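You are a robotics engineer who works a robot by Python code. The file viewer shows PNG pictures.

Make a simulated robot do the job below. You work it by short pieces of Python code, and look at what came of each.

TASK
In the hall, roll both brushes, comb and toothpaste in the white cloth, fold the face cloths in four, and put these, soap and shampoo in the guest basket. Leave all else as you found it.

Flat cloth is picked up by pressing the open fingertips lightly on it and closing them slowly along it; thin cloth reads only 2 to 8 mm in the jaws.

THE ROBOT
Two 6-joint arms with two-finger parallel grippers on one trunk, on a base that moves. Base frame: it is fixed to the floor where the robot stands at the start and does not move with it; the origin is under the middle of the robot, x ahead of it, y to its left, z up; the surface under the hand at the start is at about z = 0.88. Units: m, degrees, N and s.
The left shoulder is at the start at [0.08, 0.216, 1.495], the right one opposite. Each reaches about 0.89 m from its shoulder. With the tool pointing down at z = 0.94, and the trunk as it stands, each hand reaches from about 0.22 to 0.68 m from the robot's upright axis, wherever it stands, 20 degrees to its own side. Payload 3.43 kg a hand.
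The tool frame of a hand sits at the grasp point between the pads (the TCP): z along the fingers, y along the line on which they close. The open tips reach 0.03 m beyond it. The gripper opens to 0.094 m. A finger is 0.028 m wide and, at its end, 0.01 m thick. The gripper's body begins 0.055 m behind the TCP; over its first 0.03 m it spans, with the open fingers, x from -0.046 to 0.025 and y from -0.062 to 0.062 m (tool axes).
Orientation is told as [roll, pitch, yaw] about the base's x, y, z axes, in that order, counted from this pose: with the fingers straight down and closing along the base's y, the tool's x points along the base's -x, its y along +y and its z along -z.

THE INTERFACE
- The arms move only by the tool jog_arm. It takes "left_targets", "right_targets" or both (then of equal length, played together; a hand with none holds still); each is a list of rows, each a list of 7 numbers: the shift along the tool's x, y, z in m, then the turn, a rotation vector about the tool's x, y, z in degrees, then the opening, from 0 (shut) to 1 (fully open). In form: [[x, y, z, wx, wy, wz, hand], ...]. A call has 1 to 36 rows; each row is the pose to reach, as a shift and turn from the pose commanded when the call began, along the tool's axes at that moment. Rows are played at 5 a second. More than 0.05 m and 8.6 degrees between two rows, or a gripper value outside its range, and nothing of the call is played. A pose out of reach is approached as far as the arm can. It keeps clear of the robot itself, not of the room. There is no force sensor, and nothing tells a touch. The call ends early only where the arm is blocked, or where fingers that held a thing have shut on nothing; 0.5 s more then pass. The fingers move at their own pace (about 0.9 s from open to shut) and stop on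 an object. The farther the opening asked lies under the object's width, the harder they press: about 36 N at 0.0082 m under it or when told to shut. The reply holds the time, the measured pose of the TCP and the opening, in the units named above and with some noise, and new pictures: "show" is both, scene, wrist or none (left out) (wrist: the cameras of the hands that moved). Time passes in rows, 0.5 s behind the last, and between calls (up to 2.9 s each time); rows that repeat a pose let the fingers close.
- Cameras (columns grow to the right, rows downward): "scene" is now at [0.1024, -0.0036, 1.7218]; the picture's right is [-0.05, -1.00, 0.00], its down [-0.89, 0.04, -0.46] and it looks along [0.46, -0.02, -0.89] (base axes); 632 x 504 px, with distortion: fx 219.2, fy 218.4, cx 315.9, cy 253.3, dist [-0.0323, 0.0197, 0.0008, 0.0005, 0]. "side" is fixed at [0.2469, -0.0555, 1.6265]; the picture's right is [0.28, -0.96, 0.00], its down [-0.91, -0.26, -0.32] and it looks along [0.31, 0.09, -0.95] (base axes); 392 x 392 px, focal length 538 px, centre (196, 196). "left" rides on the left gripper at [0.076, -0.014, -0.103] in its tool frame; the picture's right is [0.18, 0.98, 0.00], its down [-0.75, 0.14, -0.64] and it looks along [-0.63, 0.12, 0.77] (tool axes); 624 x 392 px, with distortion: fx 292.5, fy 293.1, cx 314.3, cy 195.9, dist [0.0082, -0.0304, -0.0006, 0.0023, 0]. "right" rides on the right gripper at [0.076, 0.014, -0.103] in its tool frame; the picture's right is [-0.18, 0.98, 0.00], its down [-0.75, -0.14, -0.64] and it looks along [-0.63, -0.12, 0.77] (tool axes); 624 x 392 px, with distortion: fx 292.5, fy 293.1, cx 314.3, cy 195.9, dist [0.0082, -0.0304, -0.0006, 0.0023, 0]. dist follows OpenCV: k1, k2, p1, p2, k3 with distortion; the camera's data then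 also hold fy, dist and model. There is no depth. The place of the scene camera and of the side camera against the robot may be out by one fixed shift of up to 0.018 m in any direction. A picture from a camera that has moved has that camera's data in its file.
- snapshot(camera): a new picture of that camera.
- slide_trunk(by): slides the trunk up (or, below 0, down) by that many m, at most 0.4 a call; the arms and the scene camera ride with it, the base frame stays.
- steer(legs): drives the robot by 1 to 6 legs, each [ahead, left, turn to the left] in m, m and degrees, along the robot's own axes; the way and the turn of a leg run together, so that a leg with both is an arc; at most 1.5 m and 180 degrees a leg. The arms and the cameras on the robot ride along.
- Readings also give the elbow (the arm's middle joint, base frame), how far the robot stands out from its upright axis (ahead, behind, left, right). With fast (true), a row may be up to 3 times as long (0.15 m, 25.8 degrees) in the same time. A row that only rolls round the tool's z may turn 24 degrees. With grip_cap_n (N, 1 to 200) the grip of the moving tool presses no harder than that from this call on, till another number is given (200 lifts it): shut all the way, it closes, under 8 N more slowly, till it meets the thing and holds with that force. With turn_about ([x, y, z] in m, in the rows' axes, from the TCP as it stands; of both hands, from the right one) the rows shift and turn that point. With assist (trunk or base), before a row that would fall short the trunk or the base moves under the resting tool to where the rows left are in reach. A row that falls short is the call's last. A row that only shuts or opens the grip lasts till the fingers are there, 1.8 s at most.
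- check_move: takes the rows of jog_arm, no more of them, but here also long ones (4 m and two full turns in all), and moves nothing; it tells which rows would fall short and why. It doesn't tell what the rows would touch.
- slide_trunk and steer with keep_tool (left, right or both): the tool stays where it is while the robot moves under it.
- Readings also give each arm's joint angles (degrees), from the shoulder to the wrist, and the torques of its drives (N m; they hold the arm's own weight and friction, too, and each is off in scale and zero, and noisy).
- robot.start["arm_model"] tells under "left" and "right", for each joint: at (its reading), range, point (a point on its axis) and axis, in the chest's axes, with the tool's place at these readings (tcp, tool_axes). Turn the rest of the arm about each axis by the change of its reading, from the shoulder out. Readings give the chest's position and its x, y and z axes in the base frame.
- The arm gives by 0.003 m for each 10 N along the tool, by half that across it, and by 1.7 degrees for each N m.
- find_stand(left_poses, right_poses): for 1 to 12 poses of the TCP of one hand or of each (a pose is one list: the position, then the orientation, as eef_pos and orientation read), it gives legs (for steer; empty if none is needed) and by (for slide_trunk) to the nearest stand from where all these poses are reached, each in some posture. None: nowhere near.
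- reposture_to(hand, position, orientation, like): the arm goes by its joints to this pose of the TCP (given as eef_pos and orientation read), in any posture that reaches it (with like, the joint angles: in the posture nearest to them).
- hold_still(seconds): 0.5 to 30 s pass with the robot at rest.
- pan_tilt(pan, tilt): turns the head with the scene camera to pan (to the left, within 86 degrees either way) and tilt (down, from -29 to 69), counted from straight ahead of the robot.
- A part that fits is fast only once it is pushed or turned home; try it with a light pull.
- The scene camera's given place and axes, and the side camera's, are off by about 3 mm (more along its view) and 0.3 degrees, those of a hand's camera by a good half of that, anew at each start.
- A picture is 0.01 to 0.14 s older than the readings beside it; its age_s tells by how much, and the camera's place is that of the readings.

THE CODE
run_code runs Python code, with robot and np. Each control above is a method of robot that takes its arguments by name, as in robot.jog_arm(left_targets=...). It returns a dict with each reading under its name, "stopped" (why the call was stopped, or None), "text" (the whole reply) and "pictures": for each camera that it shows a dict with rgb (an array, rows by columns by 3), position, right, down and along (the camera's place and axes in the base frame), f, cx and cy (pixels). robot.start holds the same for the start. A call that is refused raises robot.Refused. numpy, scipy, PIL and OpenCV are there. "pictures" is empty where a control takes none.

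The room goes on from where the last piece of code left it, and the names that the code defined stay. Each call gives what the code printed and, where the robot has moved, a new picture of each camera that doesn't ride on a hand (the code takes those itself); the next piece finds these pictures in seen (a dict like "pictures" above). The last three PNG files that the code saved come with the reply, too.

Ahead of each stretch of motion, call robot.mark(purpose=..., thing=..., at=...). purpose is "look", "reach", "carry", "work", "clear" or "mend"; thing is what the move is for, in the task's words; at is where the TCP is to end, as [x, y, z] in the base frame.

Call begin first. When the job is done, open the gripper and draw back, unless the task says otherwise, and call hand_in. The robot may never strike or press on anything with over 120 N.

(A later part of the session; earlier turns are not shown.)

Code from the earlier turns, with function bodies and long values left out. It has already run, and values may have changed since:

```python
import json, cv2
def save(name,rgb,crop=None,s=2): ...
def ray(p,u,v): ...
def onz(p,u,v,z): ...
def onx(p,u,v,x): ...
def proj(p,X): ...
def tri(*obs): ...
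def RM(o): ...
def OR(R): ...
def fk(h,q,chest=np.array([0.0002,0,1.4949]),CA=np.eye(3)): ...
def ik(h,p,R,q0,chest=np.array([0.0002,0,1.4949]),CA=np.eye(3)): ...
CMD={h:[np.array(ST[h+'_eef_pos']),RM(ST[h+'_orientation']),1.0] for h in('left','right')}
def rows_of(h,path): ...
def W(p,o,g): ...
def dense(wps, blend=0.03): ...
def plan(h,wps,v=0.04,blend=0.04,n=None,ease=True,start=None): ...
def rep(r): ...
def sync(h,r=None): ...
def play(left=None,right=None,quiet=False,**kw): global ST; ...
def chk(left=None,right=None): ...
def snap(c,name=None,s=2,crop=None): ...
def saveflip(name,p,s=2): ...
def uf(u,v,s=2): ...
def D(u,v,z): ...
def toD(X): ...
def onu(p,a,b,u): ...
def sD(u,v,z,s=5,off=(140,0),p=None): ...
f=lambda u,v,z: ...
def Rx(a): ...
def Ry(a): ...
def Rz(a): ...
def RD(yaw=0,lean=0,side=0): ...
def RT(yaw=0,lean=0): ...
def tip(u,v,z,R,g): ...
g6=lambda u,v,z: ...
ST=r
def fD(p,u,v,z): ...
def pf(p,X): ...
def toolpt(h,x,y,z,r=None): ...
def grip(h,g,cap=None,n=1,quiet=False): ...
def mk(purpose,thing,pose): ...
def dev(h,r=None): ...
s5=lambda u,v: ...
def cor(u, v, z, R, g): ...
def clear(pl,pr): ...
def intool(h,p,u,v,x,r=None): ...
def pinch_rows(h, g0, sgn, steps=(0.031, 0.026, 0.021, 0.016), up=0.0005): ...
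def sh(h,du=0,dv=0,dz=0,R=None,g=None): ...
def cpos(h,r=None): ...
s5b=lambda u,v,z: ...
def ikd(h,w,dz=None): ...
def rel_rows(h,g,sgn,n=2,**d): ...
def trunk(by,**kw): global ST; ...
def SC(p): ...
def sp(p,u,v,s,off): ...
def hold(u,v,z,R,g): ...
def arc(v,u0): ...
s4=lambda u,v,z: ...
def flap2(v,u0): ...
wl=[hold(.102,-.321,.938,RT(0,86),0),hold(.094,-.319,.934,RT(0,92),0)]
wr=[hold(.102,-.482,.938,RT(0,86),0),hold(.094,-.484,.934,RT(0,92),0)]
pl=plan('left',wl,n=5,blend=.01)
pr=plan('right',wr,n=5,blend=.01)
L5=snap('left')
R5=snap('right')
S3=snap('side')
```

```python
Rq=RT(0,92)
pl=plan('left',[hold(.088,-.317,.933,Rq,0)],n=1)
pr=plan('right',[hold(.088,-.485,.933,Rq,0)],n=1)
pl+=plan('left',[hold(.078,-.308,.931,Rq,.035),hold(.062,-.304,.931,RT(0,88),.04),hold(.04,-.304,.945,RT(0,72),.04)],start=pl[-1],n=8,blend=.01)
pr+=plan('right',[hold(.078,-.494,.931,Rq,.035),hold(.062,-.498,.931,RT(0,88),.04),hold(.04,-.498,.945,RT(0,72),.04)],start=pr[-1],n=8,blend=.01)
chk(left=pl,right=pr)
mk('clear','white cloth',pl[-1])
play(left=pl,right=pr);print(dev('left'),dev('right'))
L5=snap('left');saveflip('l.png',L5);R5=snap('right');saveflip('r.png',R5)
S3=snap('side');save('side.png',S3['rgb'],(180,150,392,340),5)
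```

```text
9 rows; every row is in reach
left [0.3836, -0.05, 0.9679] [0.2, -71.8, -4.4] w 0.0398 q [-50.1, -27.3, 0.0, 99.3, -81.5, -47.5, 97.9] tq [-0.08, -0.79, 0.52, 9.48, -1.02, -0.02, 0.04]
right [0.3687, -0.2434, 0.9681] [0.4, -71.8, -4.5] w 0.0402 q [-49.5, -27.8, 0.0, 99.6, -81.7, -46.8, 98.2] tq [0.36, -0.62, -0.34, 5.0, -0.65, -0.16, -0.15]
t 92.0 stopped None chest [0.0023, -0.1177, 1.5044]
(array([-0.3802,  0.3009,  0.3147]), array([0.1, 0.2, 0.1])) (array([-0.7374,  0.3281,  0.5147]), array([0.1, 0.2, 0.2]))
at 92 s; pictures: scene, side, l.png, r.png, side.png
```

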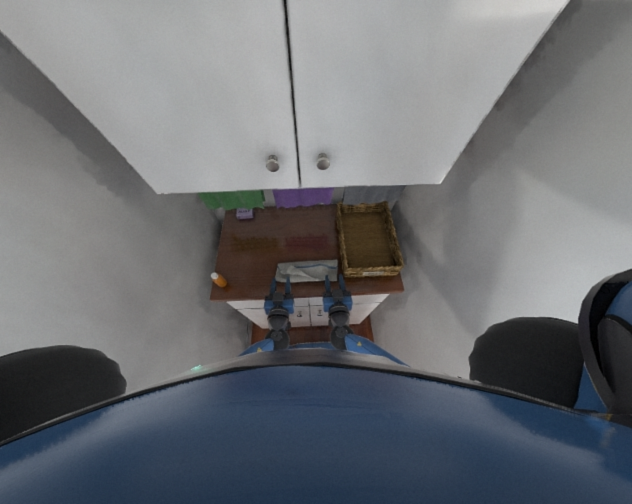

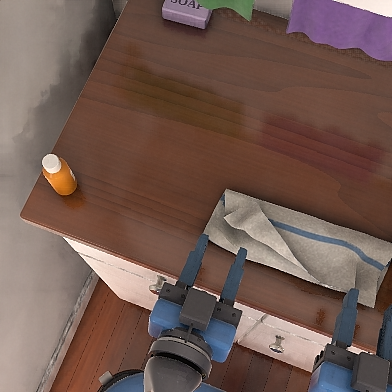

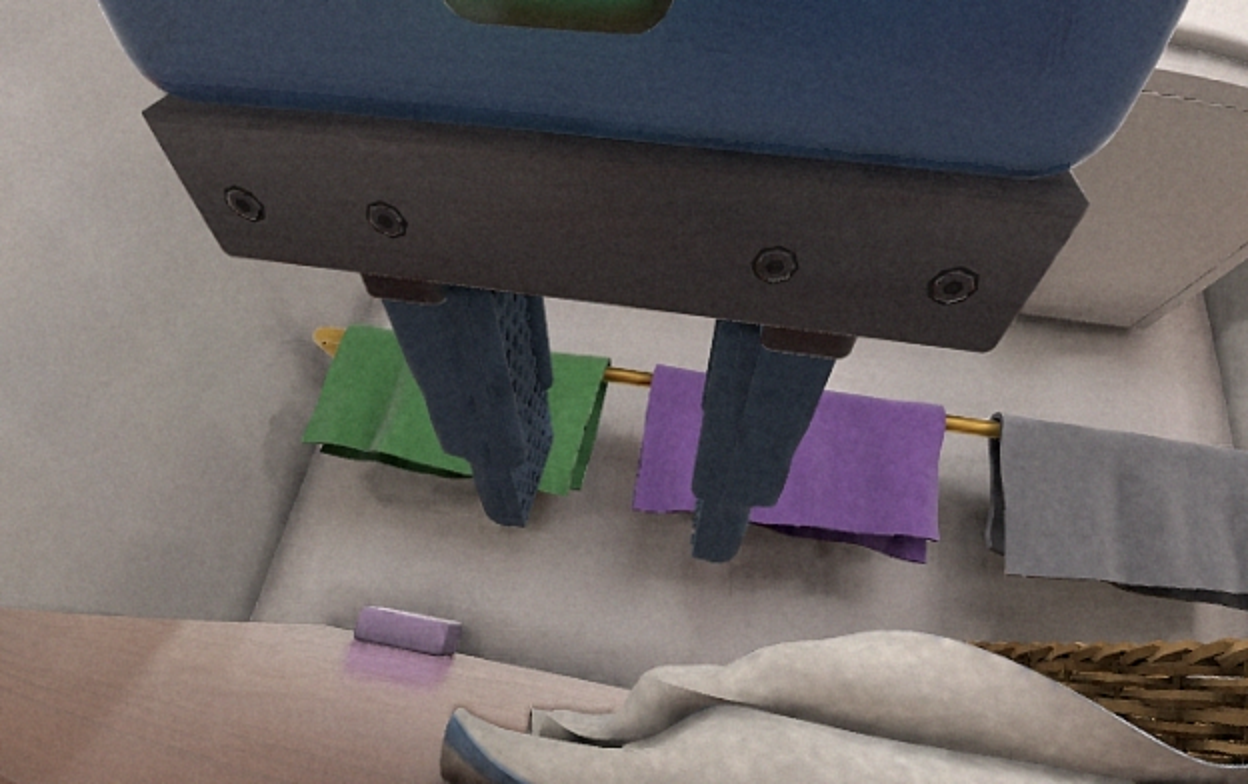

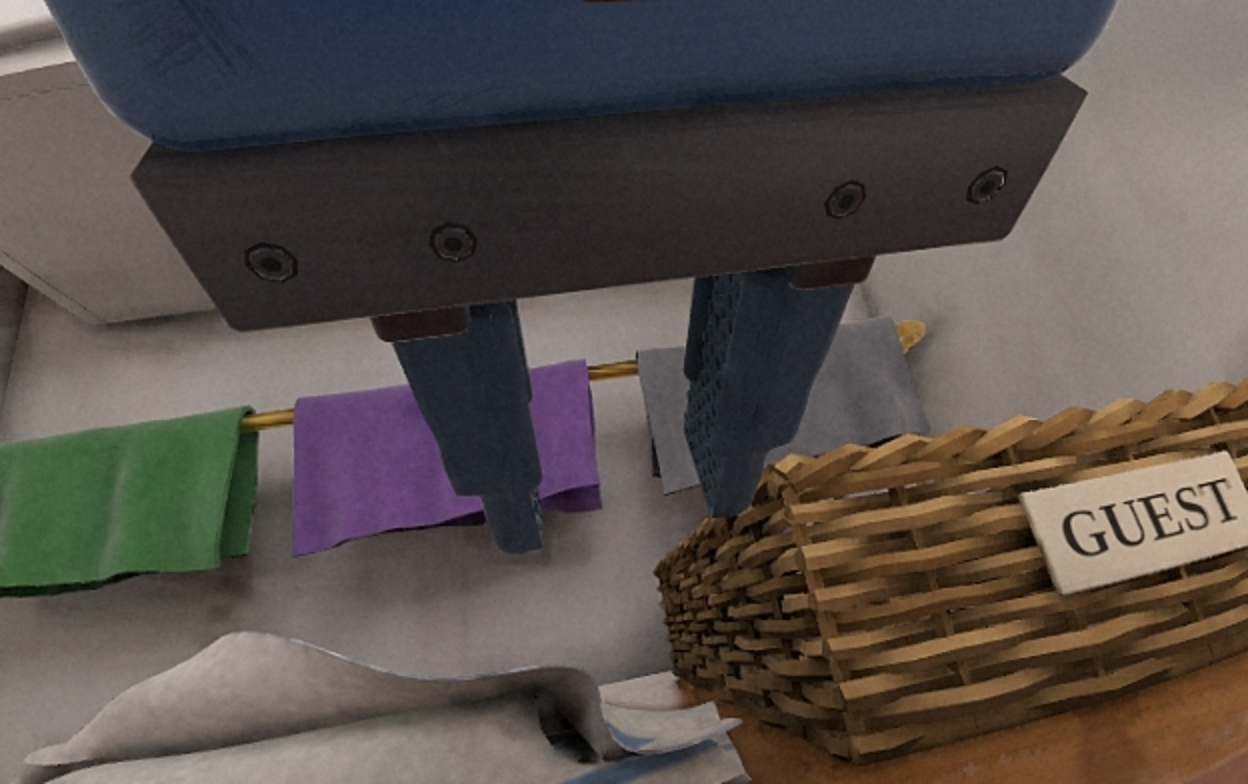

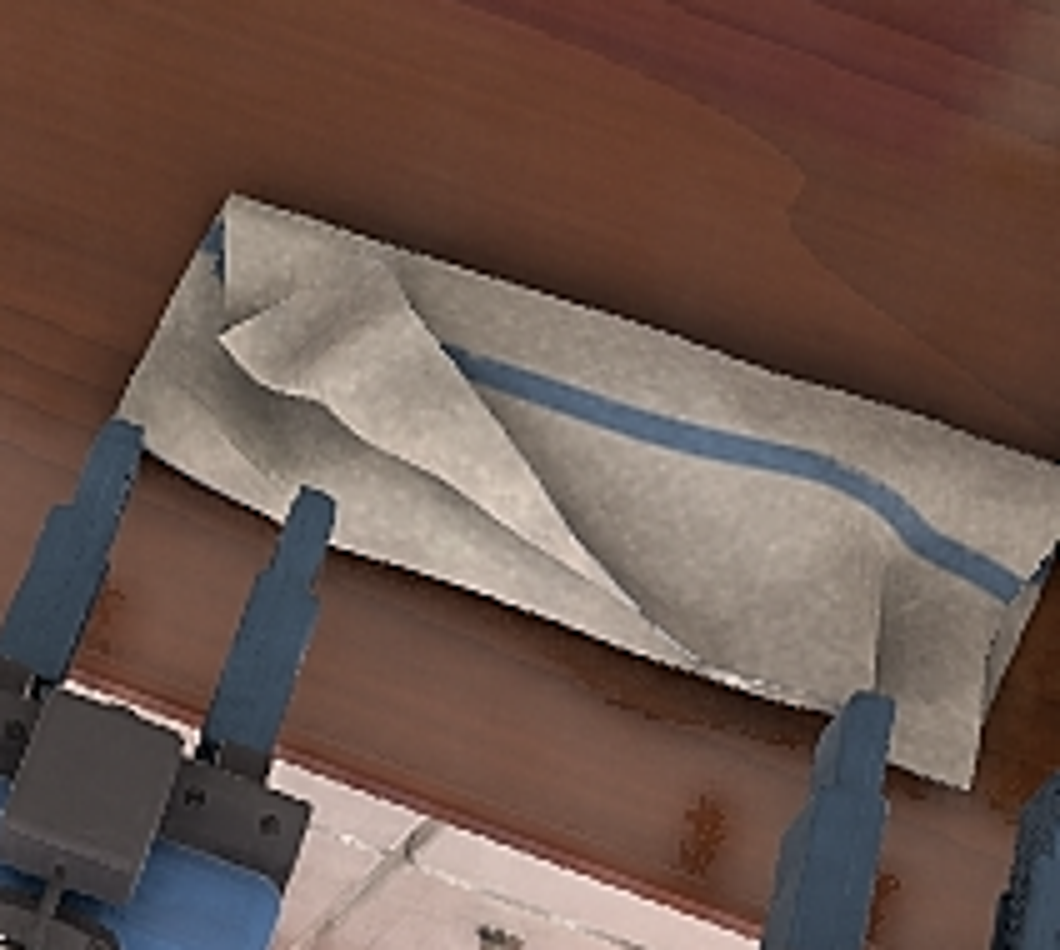

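```python
Lh,Rh=L5,R5
s5c=lambda u,v,z:toD(onz(*sp(S3,u,v,5,(180,150)),z))
print('near',s5c(130,440,.89),s5c(500,600,.893),s5c(970,788,.89),'far',s5c(233,195,.89),s5c(700,345,.895),s5c(1055,465,.89))
def curve_tri(pa,A,pb,B):
    # match polyline A (cam a) to polyline B (cam b) by the closest rays
    B=np.array(B,float);t=np.linspace(0,len(B)-1,200);Bi=np.stack([np.interp(t,np.arange(len(B)),B[:,k]) for k in(0,1)],1)
    for a in A:
        best=min((tri(pa(*a),pb(*b)) for b in Bi),key=lambda x:x[1][0]);print(a,toD(best[0]),best[1][0])
sc=lambda u,v:sp(S3,u,v,5,(180,150))
curve_tri(sc,[(420,325),(460,375),(510,440),(560,515),(610,580),(660,635),(700,662)],lambda u,v:(L5,*uf(u,v)),[(720,665),(770,648),(830,640),(880,631),(940,638),(1000,655),(1060,684),(1120,718),(1180,750),(1245,768)])
print(toD(tri((L5,*uf(890,631)),(R5,*uf(240,633)))[0]))
print('rail',[toD(tri((Lh,*uf(*a)),(Rh,*uf(*b)))[0]) for a,b in[((652,378),(294,416)),((945,423),(589,372)),((607,375),(243,422)),((999,428),(638,367))]])
```

```text
near [ 0.0604 -0.2728  0.89  ] [ 0.0526 -0.384   0.893 ] [ 0.0487 -0.5186  0.89  ] far [ 0.1397 -0.2757  0.89  ] [ 0.1415 -0.4149  0.895 ] [ 0.1442 -0.5187  0.89  ]
(420, 325) [ 0.1112 -0.3398  0.9195] 0.0014
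(460, 375) [ 0.0994 -0.3527  0.9264] 0.0
(510, 440) [ 0.0849 -0.3705  0.933 ] 0.0
(560, 515) [ 0.0689 -0.3884  0.9373] 0.0
(610, 580) [ 0.0577 -0.406   0.9344] 0.0001
(660, 635) [ 0.0504 -0.4233  0.9267] 0.0
(700, 662) [ 0.0484 -0.4359  0.9214] 0.0
[ 0.0827 -0.3857  0.9408]
rail [array([ 0.3382, -0.2865,  1.1163]), array([ 0.3394, -0.5185,  1.1161]), array([ 0.3376, -0.2494,  1.1151]), array([ 0.3431, -0.5605,  1.118 ])]
at 92 s; pictures: none, as the robot has not moved
```

```python
Re=RT(49,0)
t=tip(.074,-.384,.952,Re,.04)
pr=plan('right',[tip(.04,-.47,.975,RT(15,45),.04),t],blend=.05)
pl=plan('left',[tip(.05,-.22,.975,RT(0,50),.04)],n=6)
print(clear(pl,pr));chk(left=pl,right=pr)
mk('mend','white cloth',t)
play(left=pl,right=pr)
R5=snap('right');saveflip('r.png',R5)
print(pf(R5,[D(.0849,-.3705,.933),D(.0689,-.3884,.9373),D(.0577,-.406,.9344)]))
```

```text
[0.097 0.112 0.127 0.142 0.153 0.149 0.137 0.126 0.115 0.105 0.096 0.088 0.082 0.081]
14 rows; every row is in reach
left [0.4005, 0.0329, 0.9945] [0.5, -50.0, -4.5] w 0.0398 q [-14.1, -32.2, 0.0, 119.5, -17.5, -39.6, 22.7] tq [-0.62, -0.86, 0.62, 10.15, -0.3, 1.0, 0.01]
right [0.4358, -0.1338, 0.9823] [0.1, -0.1, 44.8] w 0.0402 q [-33.1, 10.8, 0.0, 91.6, 0.2, -102.4, -15.9] tq [0.24, 15.96, -0.25, 4.81, -0.12, -0.09, -0.18]
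t 95.2 stopped None chest [0.0022, -0.1177, 1.5044]
[[608. 474.]
 [621. 541.]
 [649. 619.]]
at 95 s; pictures: scene, side, r.png
```

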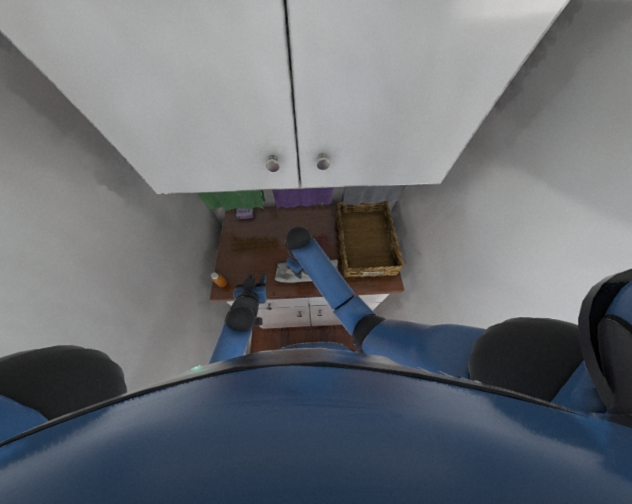

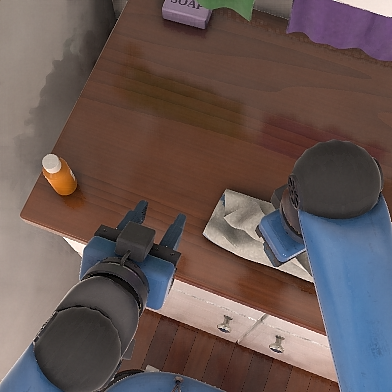

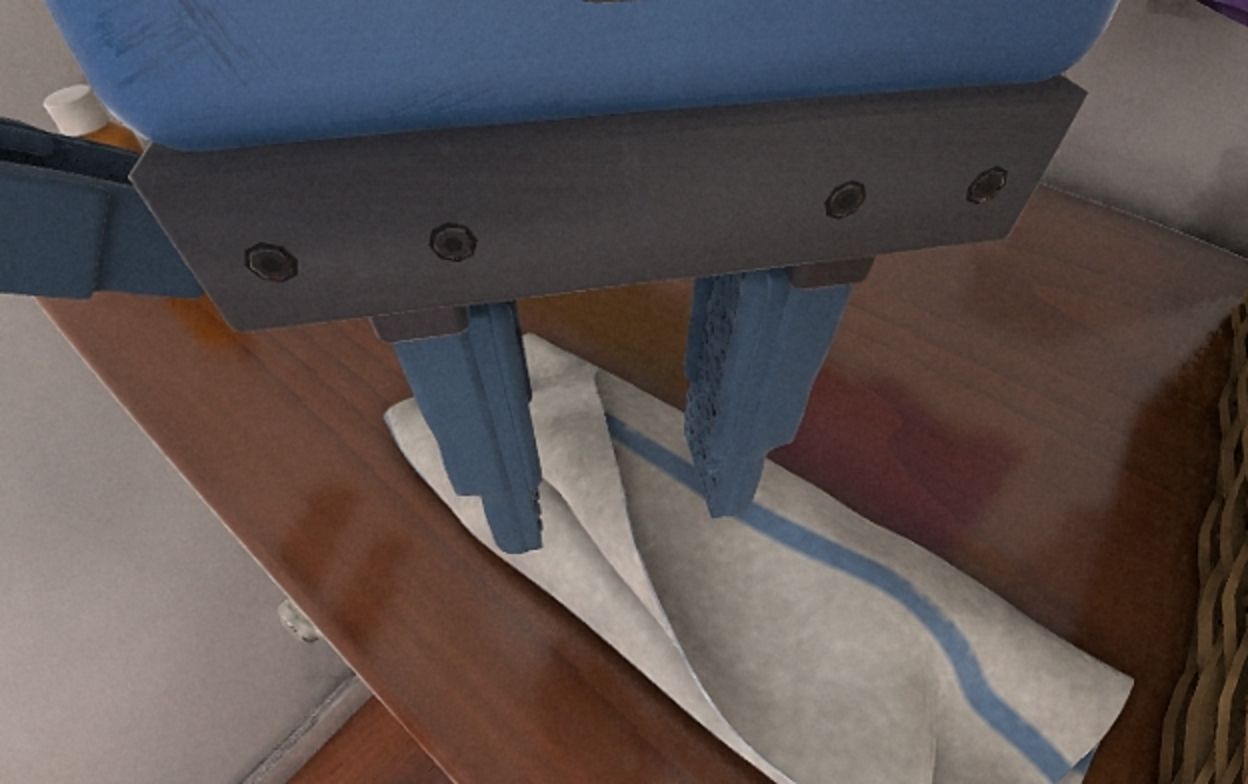

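```python
t=tip(.073,-.388,.921,Re,.04);mk('mend','white cloth',t)
play(right=plan('right',[t],v=.02),quiet=True);print(dev('right'))
grip('right',0,cap=25,quiet=True);print(ST['right_width'])
if ST['right_width']>0.0008:
    w=[tip(.095,-.392,.955,RT(60,0),0),tip(.15,-.396,.975,RD(78,0),0),tip(.21,-.398,.955,RD(90,4),0),tip(.25,-.398,.91,RD(90,8),0),tip(.283,-.398,.892,RD(90,10),0)]
    mk('mend','white cloth',w[-1])
    play(right=plan('right',w,v=.025,blend=.03))
R5=snap('right');saveflip('r.png',R5)
S3=snap('side');save('side.png',S3['rgb'],(180,90,392,340),4)
```

```text
(array([-0.5224,  0.2428,  0.2   ]), array([-0. , -0. ,  0.1]))
0.002
left [0.4006, 0.0329, 0.9944] [0.5, -50.0, -4.5] w 0.0398 q [-14.1, -32.2, 0.0, 119.5, -17.5, -39.6, 22.7] tq [-0.43, -0.77, 0.69, 10.44, -0.29, 0.95, 0.01]
right [0.6376, -0.1633, 0.9217] [-10.0, 0.0, 85.7] w 0.002 q [-22.5, 45.1, 0.0, 23.4, -4.5, -59.3, -65.4] tq [-0.26, 28.1, -0.38, 4.21, -0.27, 0.1, -0.12]
t 101.7 stopped None chest [0.0023, -0.1176, 1.5044]
at 102 s; pictures: scene, side, r.png, side.png
```

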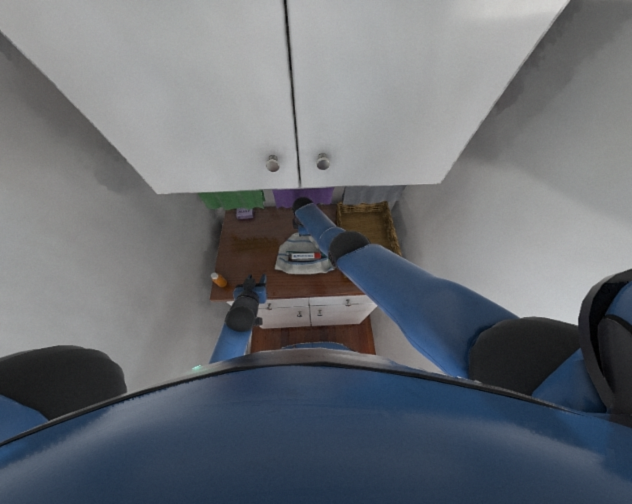

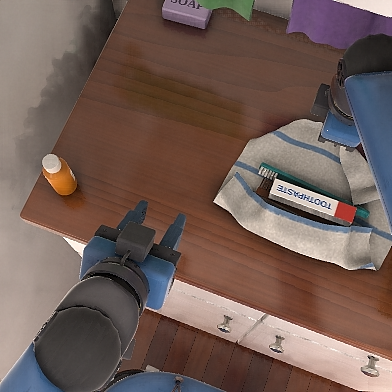

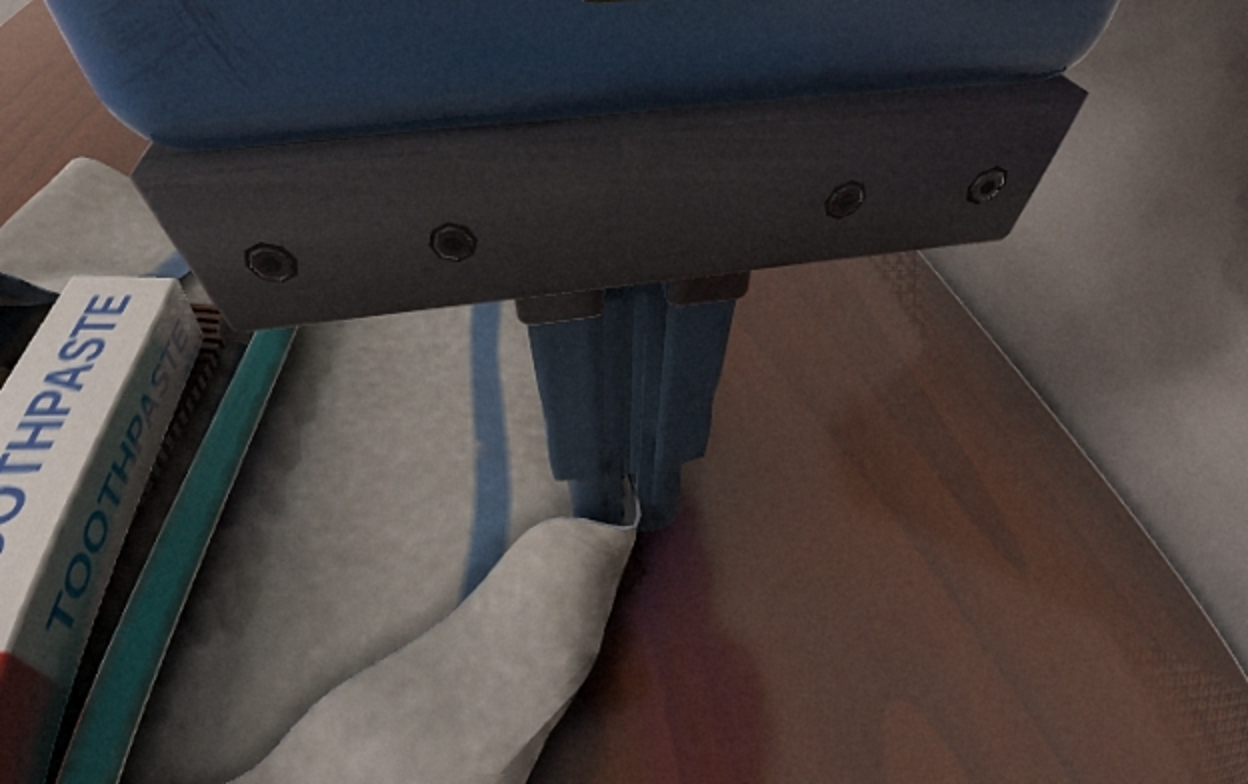

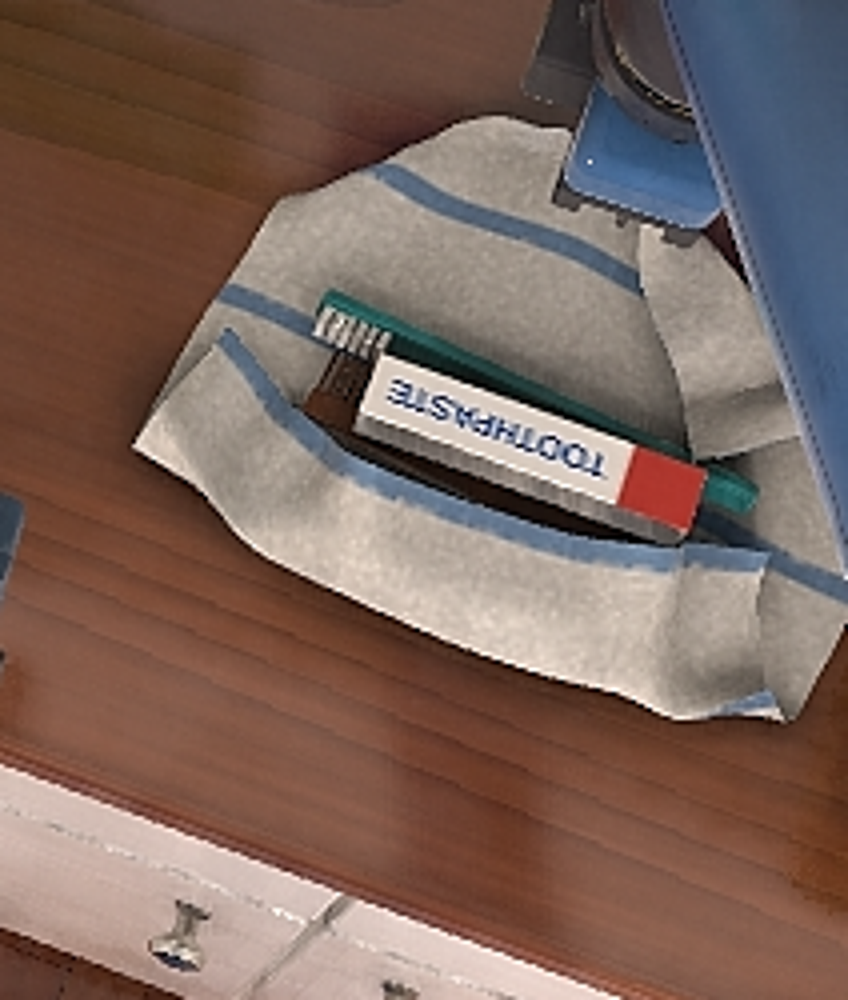

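```python
print('edge',[s4(u,v,z) for u,v,z in[(228,328,.887),(345,452,.905),(450,497,.906),(580,540,.903),(685,548,.90),(768,553,.895)]])
print('fold',[s4(u,v,.892) for u,v in[(135,445),(270,560),(450,645),(620,697),(780,718)]])
print('box',[s4(u,v,.908) for u,v in[(360,410),(692,525),(385,355),(706,466)]],'comb',s4(303,405,.887),'tb',s4(330,292,.893),s4(757,490,.893))
print('stripe2',s4(222,294,.881),s4(845,590,.881),'stripe3',s4(520,228,.881))
print('far',[s4(u,v,.884) for u,v in[(280,200),(380,163),(490,115),(565,128),(695,457),(800,438)]])
t=cor(.095,-.385,.935,RT(0,22),.04)
pl=plan('left',[t]);chk(left=pl);print(clear(pl,[tuple(CMD['right'])]))
```

```text
edge [array([ 0.1712, -0.2811,  0.887 ]), array([ 0.1341, -0.3361,  0.905 ]), array([ 0.1308, -0.3757,  0.906 ]), array([ 0.1326, -0.423 ,  0.903 ]), array([ 0.1437, -0.4586,  0.9   ]), array([ 0.1539, -0.4873,  0.895 ])]
fold [array([ 0.1149, -0.2648,  0.892 ]), array([ 0.0913, -0.3239,  0.892 ]), array([ 0.0841, -0.3925,  0.892 ]), array([ 0.087 , -0.4529,  0.892 ]), array([ 0.0992, -0.5066,  0.892 ])]
box [array([ 0.1497, -0.3362,  0.908 ]), array([ 0.1496, -0.4572,  0.908 ]), array([ 0.1726, -0.3382,  0.908 ]), array([ 0.1722, -0.4562,  0.908 ])] comb [ 0.1523 -0.3165  0.887 ] tb [ 0.1954 -0.312   0.893 ] [ 0.176  -0.4783  0.893 ]
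stripe2 [ 0.1857 -0.2742  0.881 ] [ 0.1555 -0.5195  0.881 ] stripe3 [ 0.2504 -0.3709  0.881 ]
far [array([ 0.2284, -0.2824,  0.884 ]), array([ 0.2563, -0.3131,  0.884 ]), array([ 0.2903, -0.3465,  0.884 ]), array([ 0.295 , -0.3749,  0.884 ]), array([ 0.184 , -0.4559,  0.884 ]), array([ 0.2043, -0.4898,  0.884 ])]
6 rows; every row is in reach
[0.212 0.183 0.154 0.127 0.101 0.093]
at 102 s; pictures: scene, side
```

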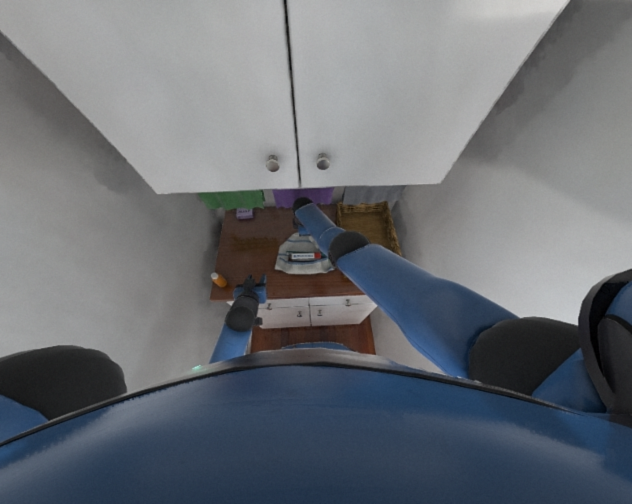

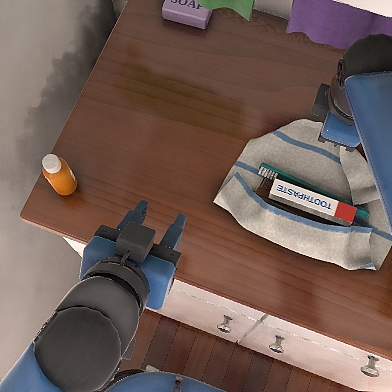

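```python
mk('mend','white cloth',t)
play(left=pl)
L5=snap('left');saveflip('l.png',L5)
```

```text
left [0.4579, -0.1374, 0.9683] [0.3, -21.9, -4.1] w 0.0398 q [-34.2, 0.9, 0.0, 98.6, -12.5, -81.5, 34.2] tq [-0.34, 8.83, 0.69, 9.61, -0.25, 0.36, 0.0]
right [0.6373, -0.1633, 0.9215] [-9.9, 0.0, 85.7] w 0.002 q [-22.6, 45.1, 0.0, 23.4, -4.5, -59.4, -65.4] tq [0.18, 28.5, -0.22, 4.42, -0.19, 0.09, -0.12]
t 103.3 stopped None chest [0.0023, -0.1177, 1.5044]
at 103 s; pictures: scene, side, l.png
```

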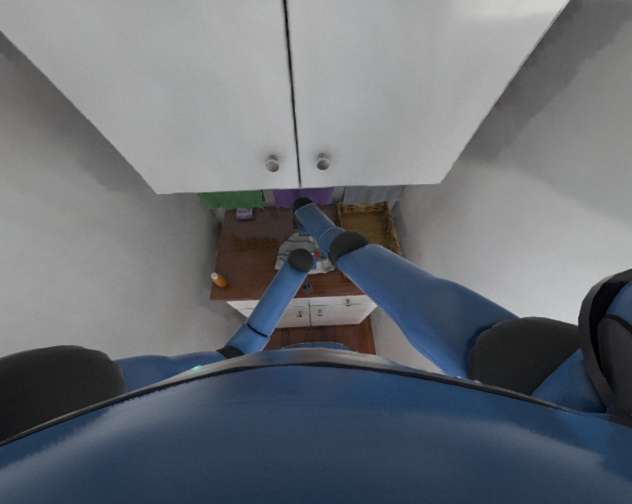

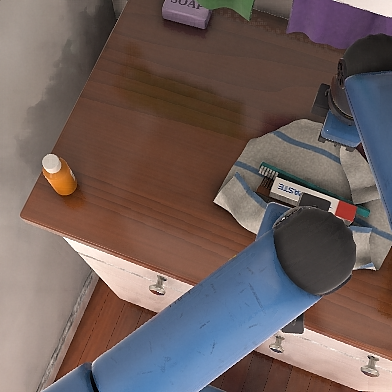

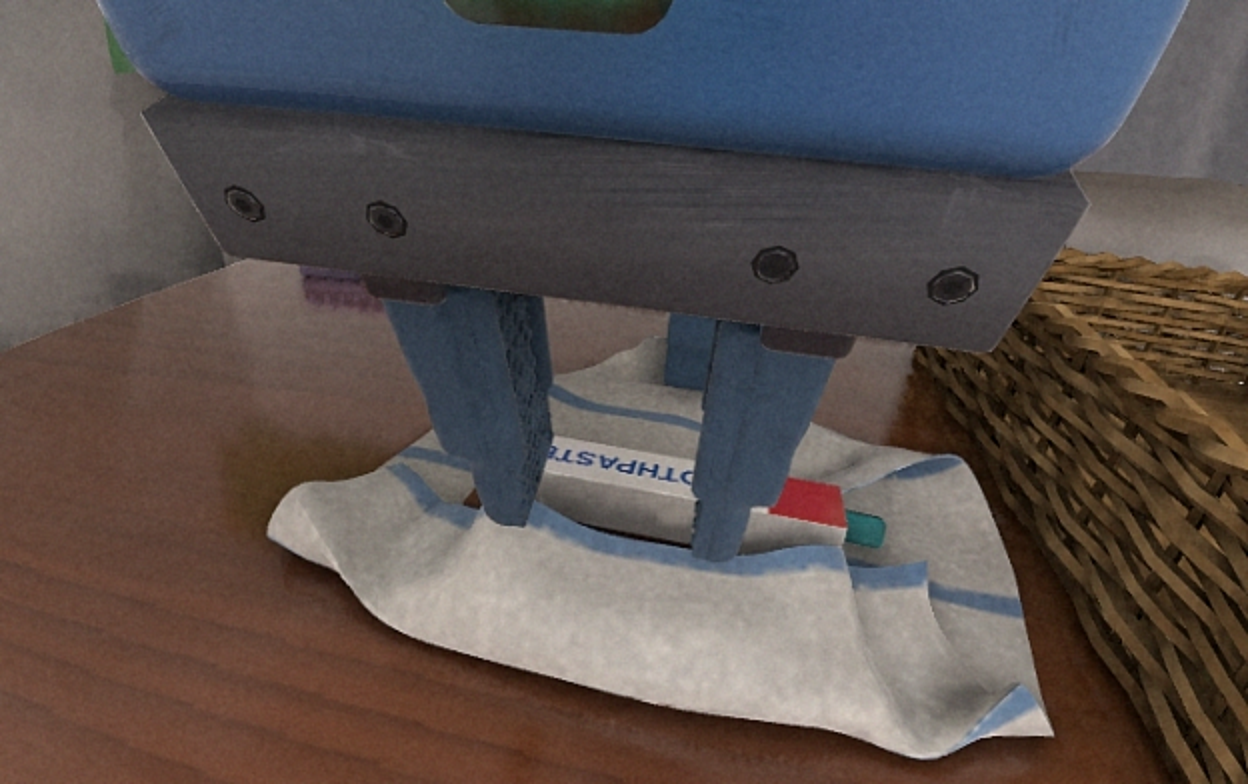

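```python
sc=lambda u,v:sp(S3,u,v,4,(180,90))
lc=lambda u,v:(L5,*uf(u,v))
curve_tri(sc,[(345,452),(400,478),(450,497),(520,521),(580,540),(640,548)],lc,[(470,508),(535,503),(570,520),(610,534),(690,549),(745,553),(800,548),(842,547)])
print(toD(tri(sc(685,548),lc(842,547))[0]),toD(tri(sc(768,553),lc(927,562))[0]),toD(tri(sc(228,328),lc(388,467))[0]))
curve_tri(sc,[(270,560),(350,602),(450,645),(550,682),(620,697)],lc,[(340,575),(390,628),(440,650),(600,690),(720,717),(830,731),(920,757)])
g=cv2.GaussianBlur(np.asarray(L5['rgb'])[::-1,::-1].astype(np.float32).mean(2),(0,0),1.5)[230:390,120:540]
g=np.clip((g-100)*2.6,0,255);save('l.png',np.stack([g]*3,2),None,3)
print(pf(L5,[D(.09,-.345,.904),D(.09,-.425,.904),D(.114,-.345,.904),D(.114,-.425,.904)])*1.5-[360,690])
```

```text
(345, 452) [ 0.1352 -0.3363  0.9019] 0.0001
(400, 478) [ 0.1288 -0.3568  0.913 ] 0.0001
(450, 497) [ 0.1312 -0.3756  0.9046] 0.0001
(520, 521) [ 0.1323 -0.4016  0.902 ] 0.0001
(580, 540) [ 0.1322 -0.4229  0.9042] 0.0
(640, 548) [ 0.1355 -0.4425  0.9077] 0.0001
[ 0.1423 -0.4566  0.9045] [ 0.1538 -0.4877  0.8949] [ 0.1721 -0.28    0.8826]
(270, 560) [ 0.0903 -0.3239  0.8952] 0.0
(350, 602) [ 0.0864 -0.3549  0.8924] 0.0002
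(450, 645) [ 0.0836 -0.3923  0.8941] 0.0
(550, 682) [ 0.0826 -0.4282  0.8957] 0.0001
(620, 697) [ 0.0876 -0.4534  0.8896] 0.0001
[[315.  229.5]
 [765.  318. ]
 [366.  136.5]
 [763.5 208.5]]
at 103 s; pictures: l.png
```

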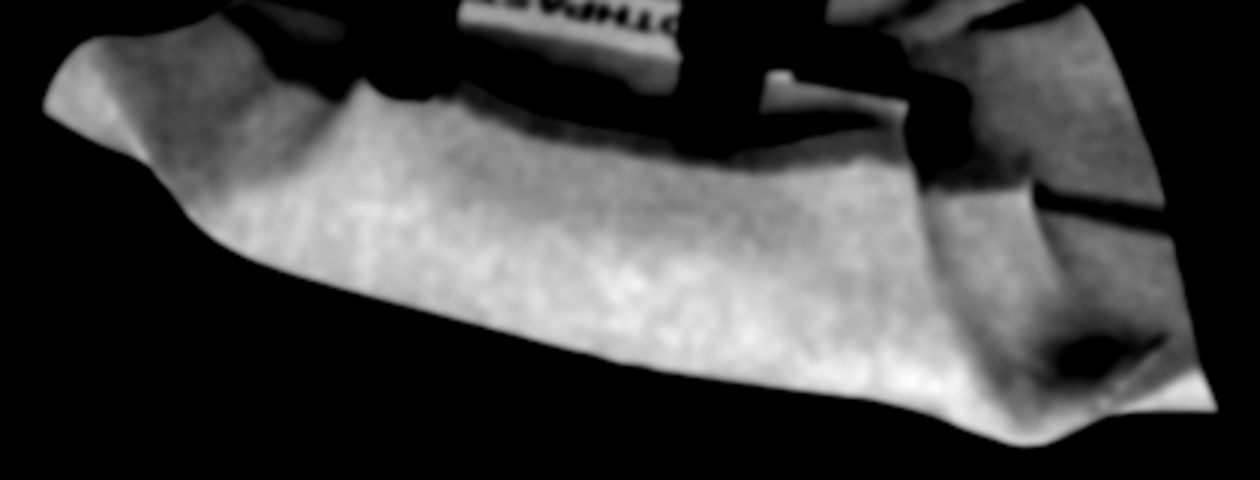

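```python
Rk=RT(0,16)
t=cor(.110,-.385,.9035,Rk,.04);mk('mend','white cloth',t)
play(left=plan('left',[cor(.110,-.385,.915,Rk,.04),t],n=6,blend=.01));print(dev('left'))
L5=snap('left');saveflip('l.png',L5)
```

```text
left [0.4768, -0.1386, 0.9357] [0.1, -16.1, -4.1] w 0.0398 q [-30.9, 6.0, 0.0, 88.0, -8.4, -80.2, 31.4] tq [-0.81, 10.51, 0.54, 9.94, -0.29, 0.4, 0.05]
right [0.6374, -0.1632, 0.9215] [-9.9, 0.0, 85.7] w 0.002 q [-22.6, 45.1, 0.0, 23.4, -4.5, -59.3, -65.4] tq [-0.01, 28.26, -0.37, 4.32, -0.16, 0.04, -0.13]
t 104.8 stopped None chest [0.0023, -0.1176, 1.5044]
(array([-0.1934, -0.0617, -0.4968]), array([ 0.1, -0.1,  0.2]))
at 105 s; pictures: scene, side, l.png
```

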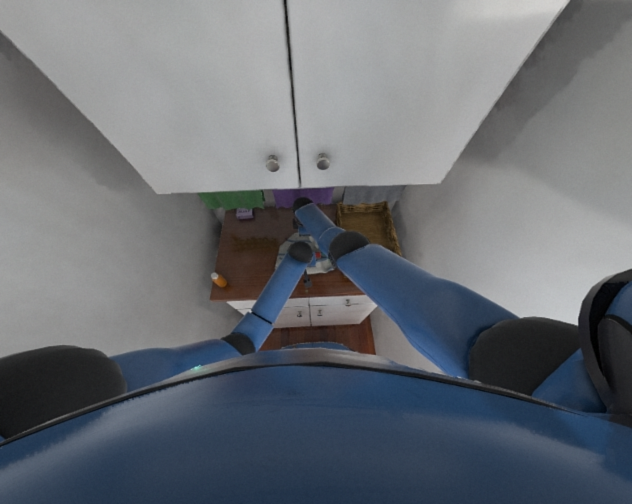

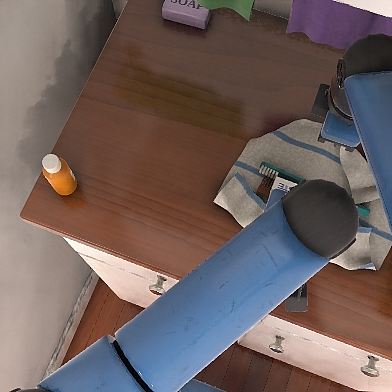

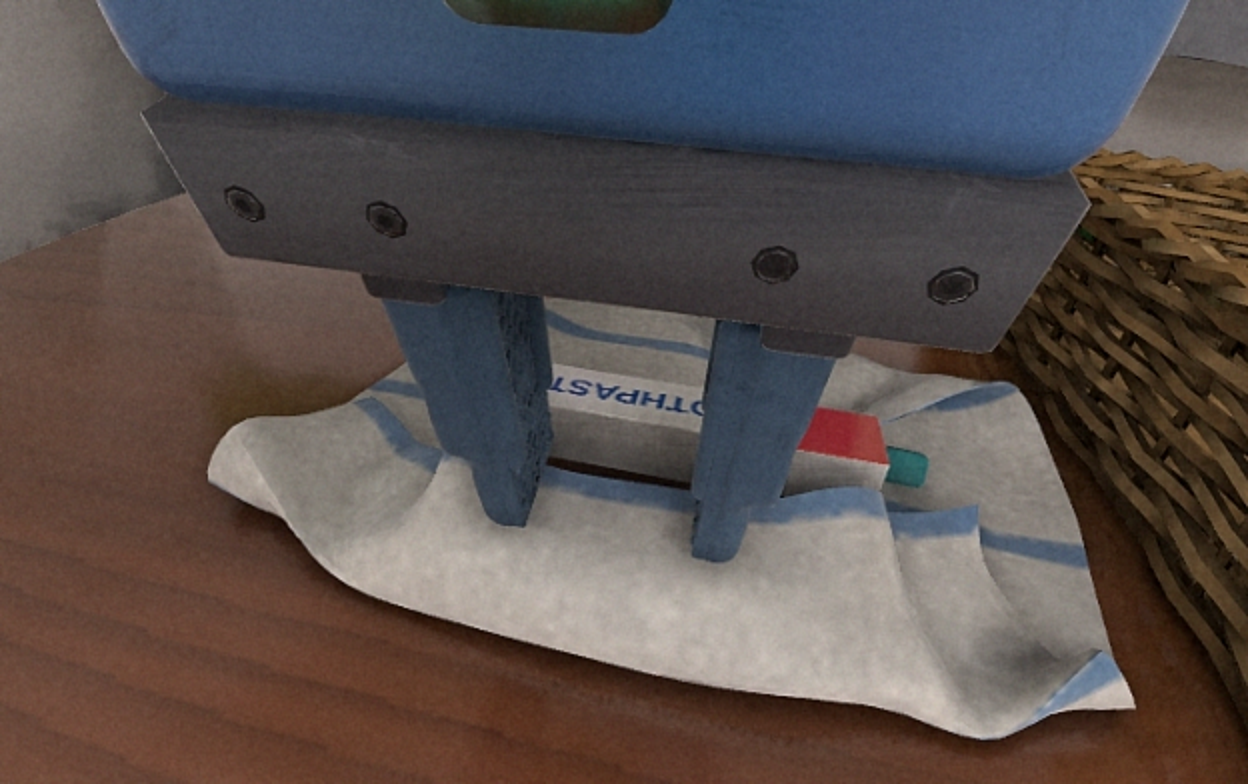

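```python
t=cor(.110,-.385,.900,Rk,.04)
play(left=[t,t],quiet=True);print(dev('left'),ST['left_joint torques'])
if dev('left')[0][2]>0.2:
    play(left=pinch_rows('left',.04,0,(.034,.029,.024,.019,.014),0),grip_cap_n=25);print(dev('left'))
L5=snap('left');saveflip('l.png',L5)
```

```text
(array([-0.2706, -0.3684,  1.5032]), array([ 0.1, -0.2,  0.2])) [-0.52, 9.62, 0.68, 7.92, -0.15, 0.2, 0.03]
left [0.4769, -0.1385, 0.9338] [-0.1, -15.8, -4.0] w 0.002 q [-30.7, 6.1, 0.0, 87.5, -8.1, -80.0, 31.3] tq [-0.98, 9.52, 0.49, 8.36, -0.08, 0.33, 0.03]
right [0.6372, -0.1632, 0.9217] [-10.0, 0.0, 85.7] w 0.002 q [-22.6, 45.1, 0.0, 23.4, -4.5, -59.3, -65.4] tq [0.07, 28.07, -0.27, 4.4, -0.14, 0.04, -0.15]
t 108.7 stopped None chest [0.002, -0.1176, 1.5044]
(array([-0.1012,  0.0455,  1.1032]), array([-0.1,  0.2,  0.3]))
at 109 s; pictures: scene, side, l.png
```

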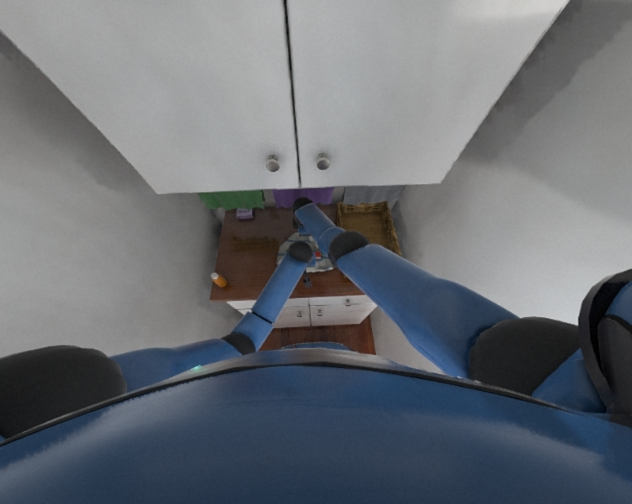

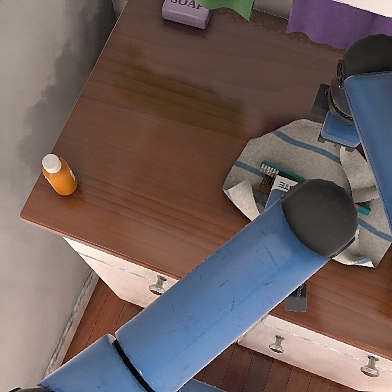

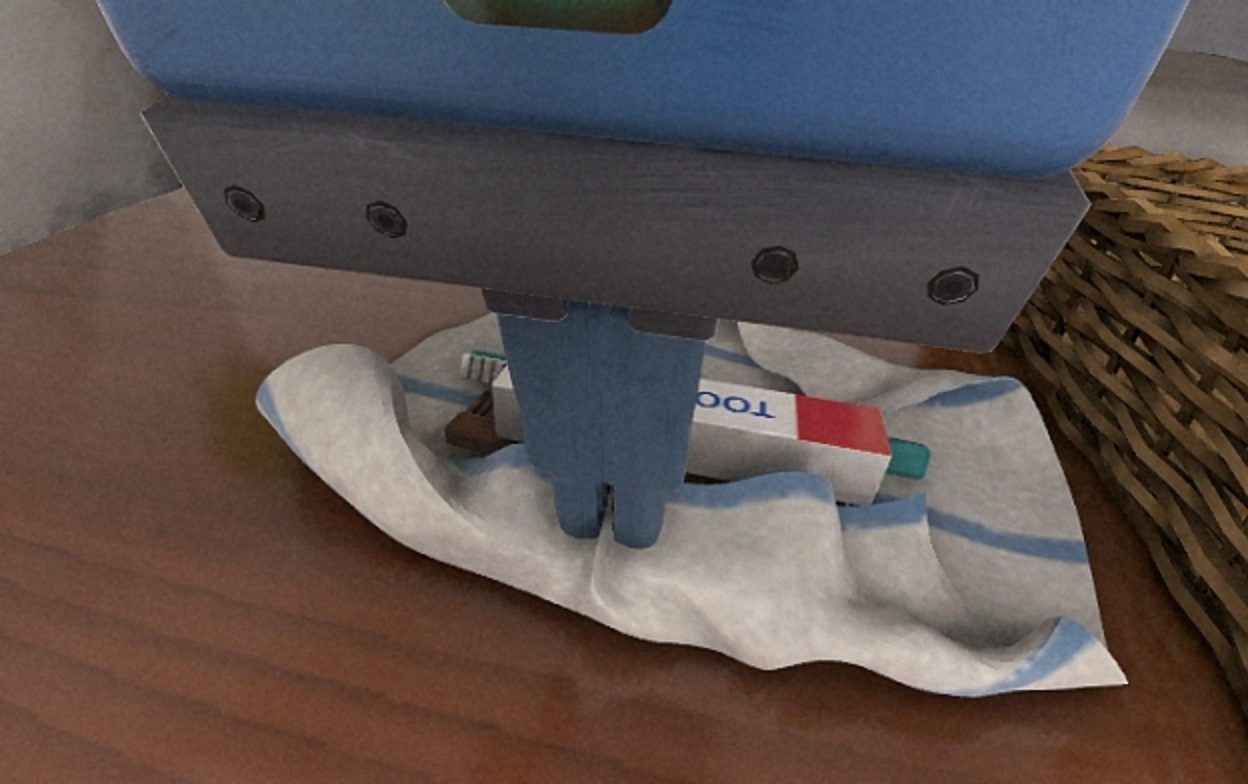

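```python
w=[hold(.102,-.385,.921,RT(0,28),0),hold(.075,-.385,.925,RT(0,48),0),hold(.052,-.386,.91,RT(0,62),0),hold(.040,-.387,.897,RT(0,70),0)]
pl=plan('left',w,v=.025,blend=.02);chk(left=pl)
mk('mend','white cloth',w[-1])
play(left=pl);print(dev('left'),dev('right'))
L5=snap('left');saveflip('l.png',L5)
S3=snap('side');save('side.png',S3['rgb'],(180,90,392,340),4)
```

```text
14 rows; every row is in reach
left [0.3827, -0.1339, 0.9226] [-0.1, -69.5, -4.2] w 0.002 q [-61.9, -14.1, 0.0, 82.9, -78.6, -57.3, 102.7] tq [-3.74, 1.33, 0.6, 8.08, -0.51, -0.16, 0.02]
right [0.634, -0.1632, 0.9202] [-9.0, 0.1, 85.8] w 0.002 q [-22.6, 45.1, 0.0, 23.1, -4.1, -60.0, -65.6] tq [1.94, 34.99, -0.35, 6.88, -0.78, 1.33, -0.1]
t 111.9 stopped None chest [0.0026, -0.1177, 1.5044]
(array([ 4.2101, -0.4304,  2.1837]), array([0. , 0.5, 0. ])) (array([-4.1934,  0.1942, -1.3442]), array([-0. ,  1. ,  0.1]))
at 112 s; pictures: scene, side, l.png, side.png
```

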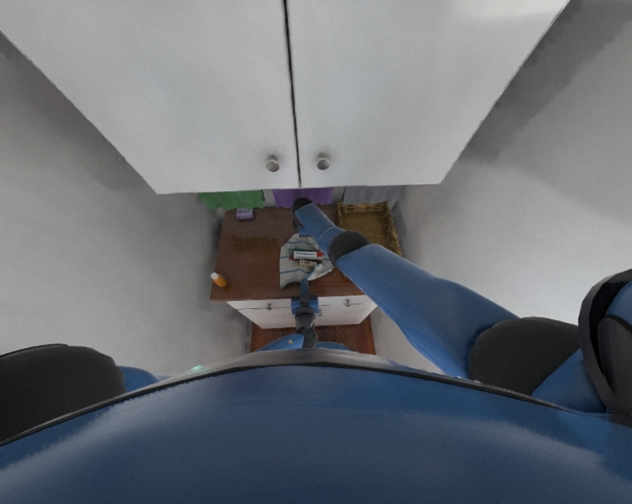

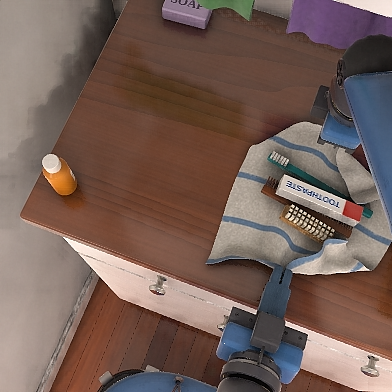

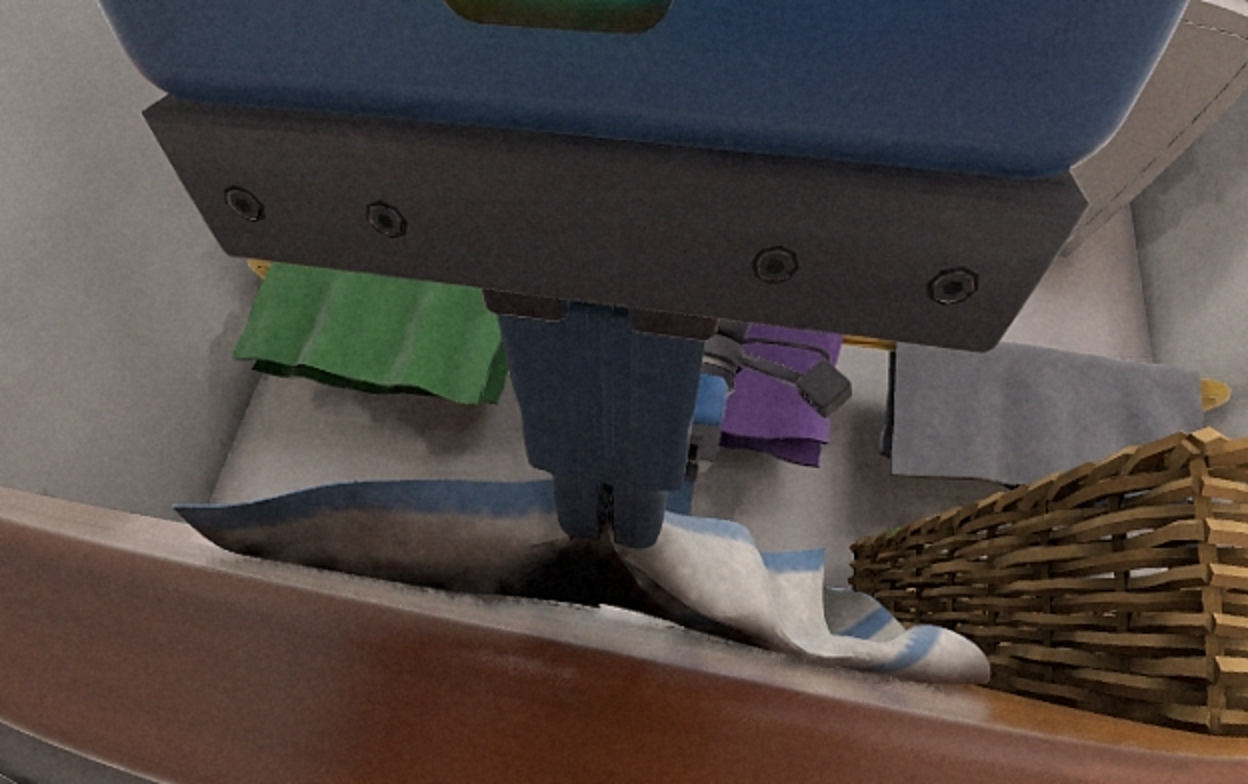

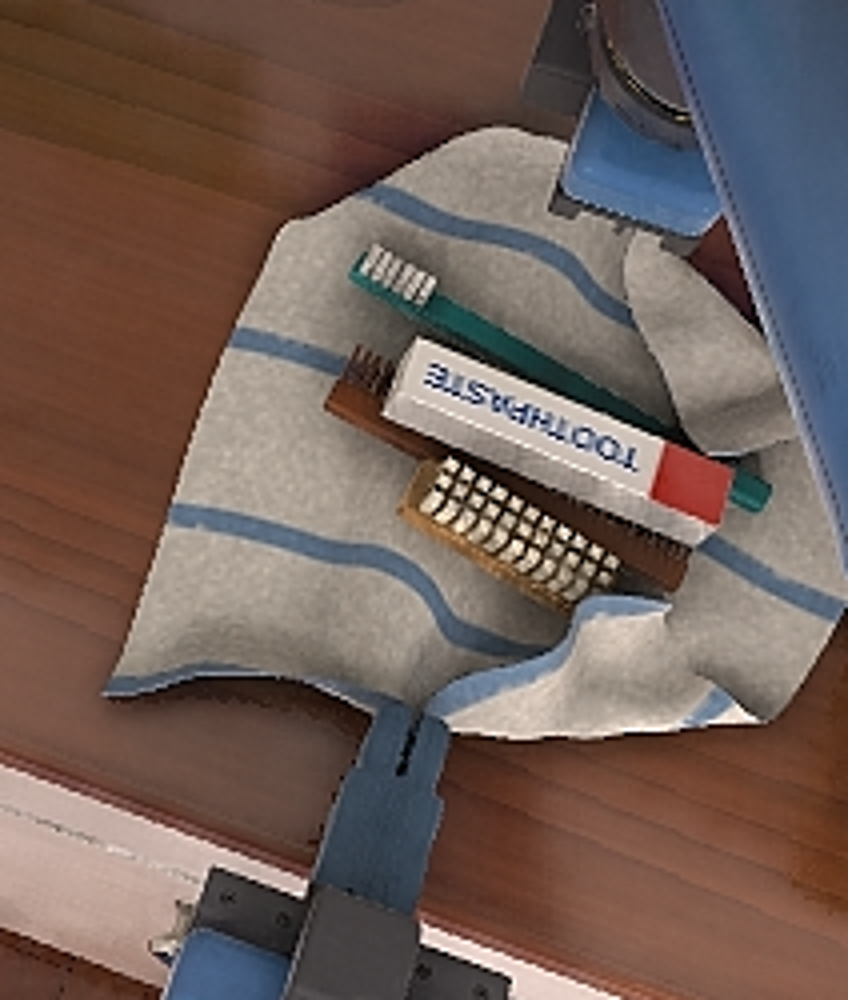

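```python
mk('mend','white cloth',tip(.272,-.52,.886,RD(90,10),.02))
play(left=plan('left',[hold(.047,-.387,.889,RT(0,66),0)],n=3),right=plan('right',[tip(.281,-.398,.887,RD(90,10),0)],n=3),quiet=True);print(dev('left'),dev('right'))
grip('right',.022,quiet=True)
R5=snap('right');saveflip('r.png',R5)
S3=snap('side');save('side.png',S3['rgb'],(180,90,392,340),4)
```

```text
(array([ 1.6475, -0.5714,  2.2083]), array([-0.1,  0.3,  0. ])) (array([-1.7023,  0.3314,  1.1558]), array([0. , 0.5, 0.1]))
at 114 s; pictures: scene, side, r.png, side.png
```

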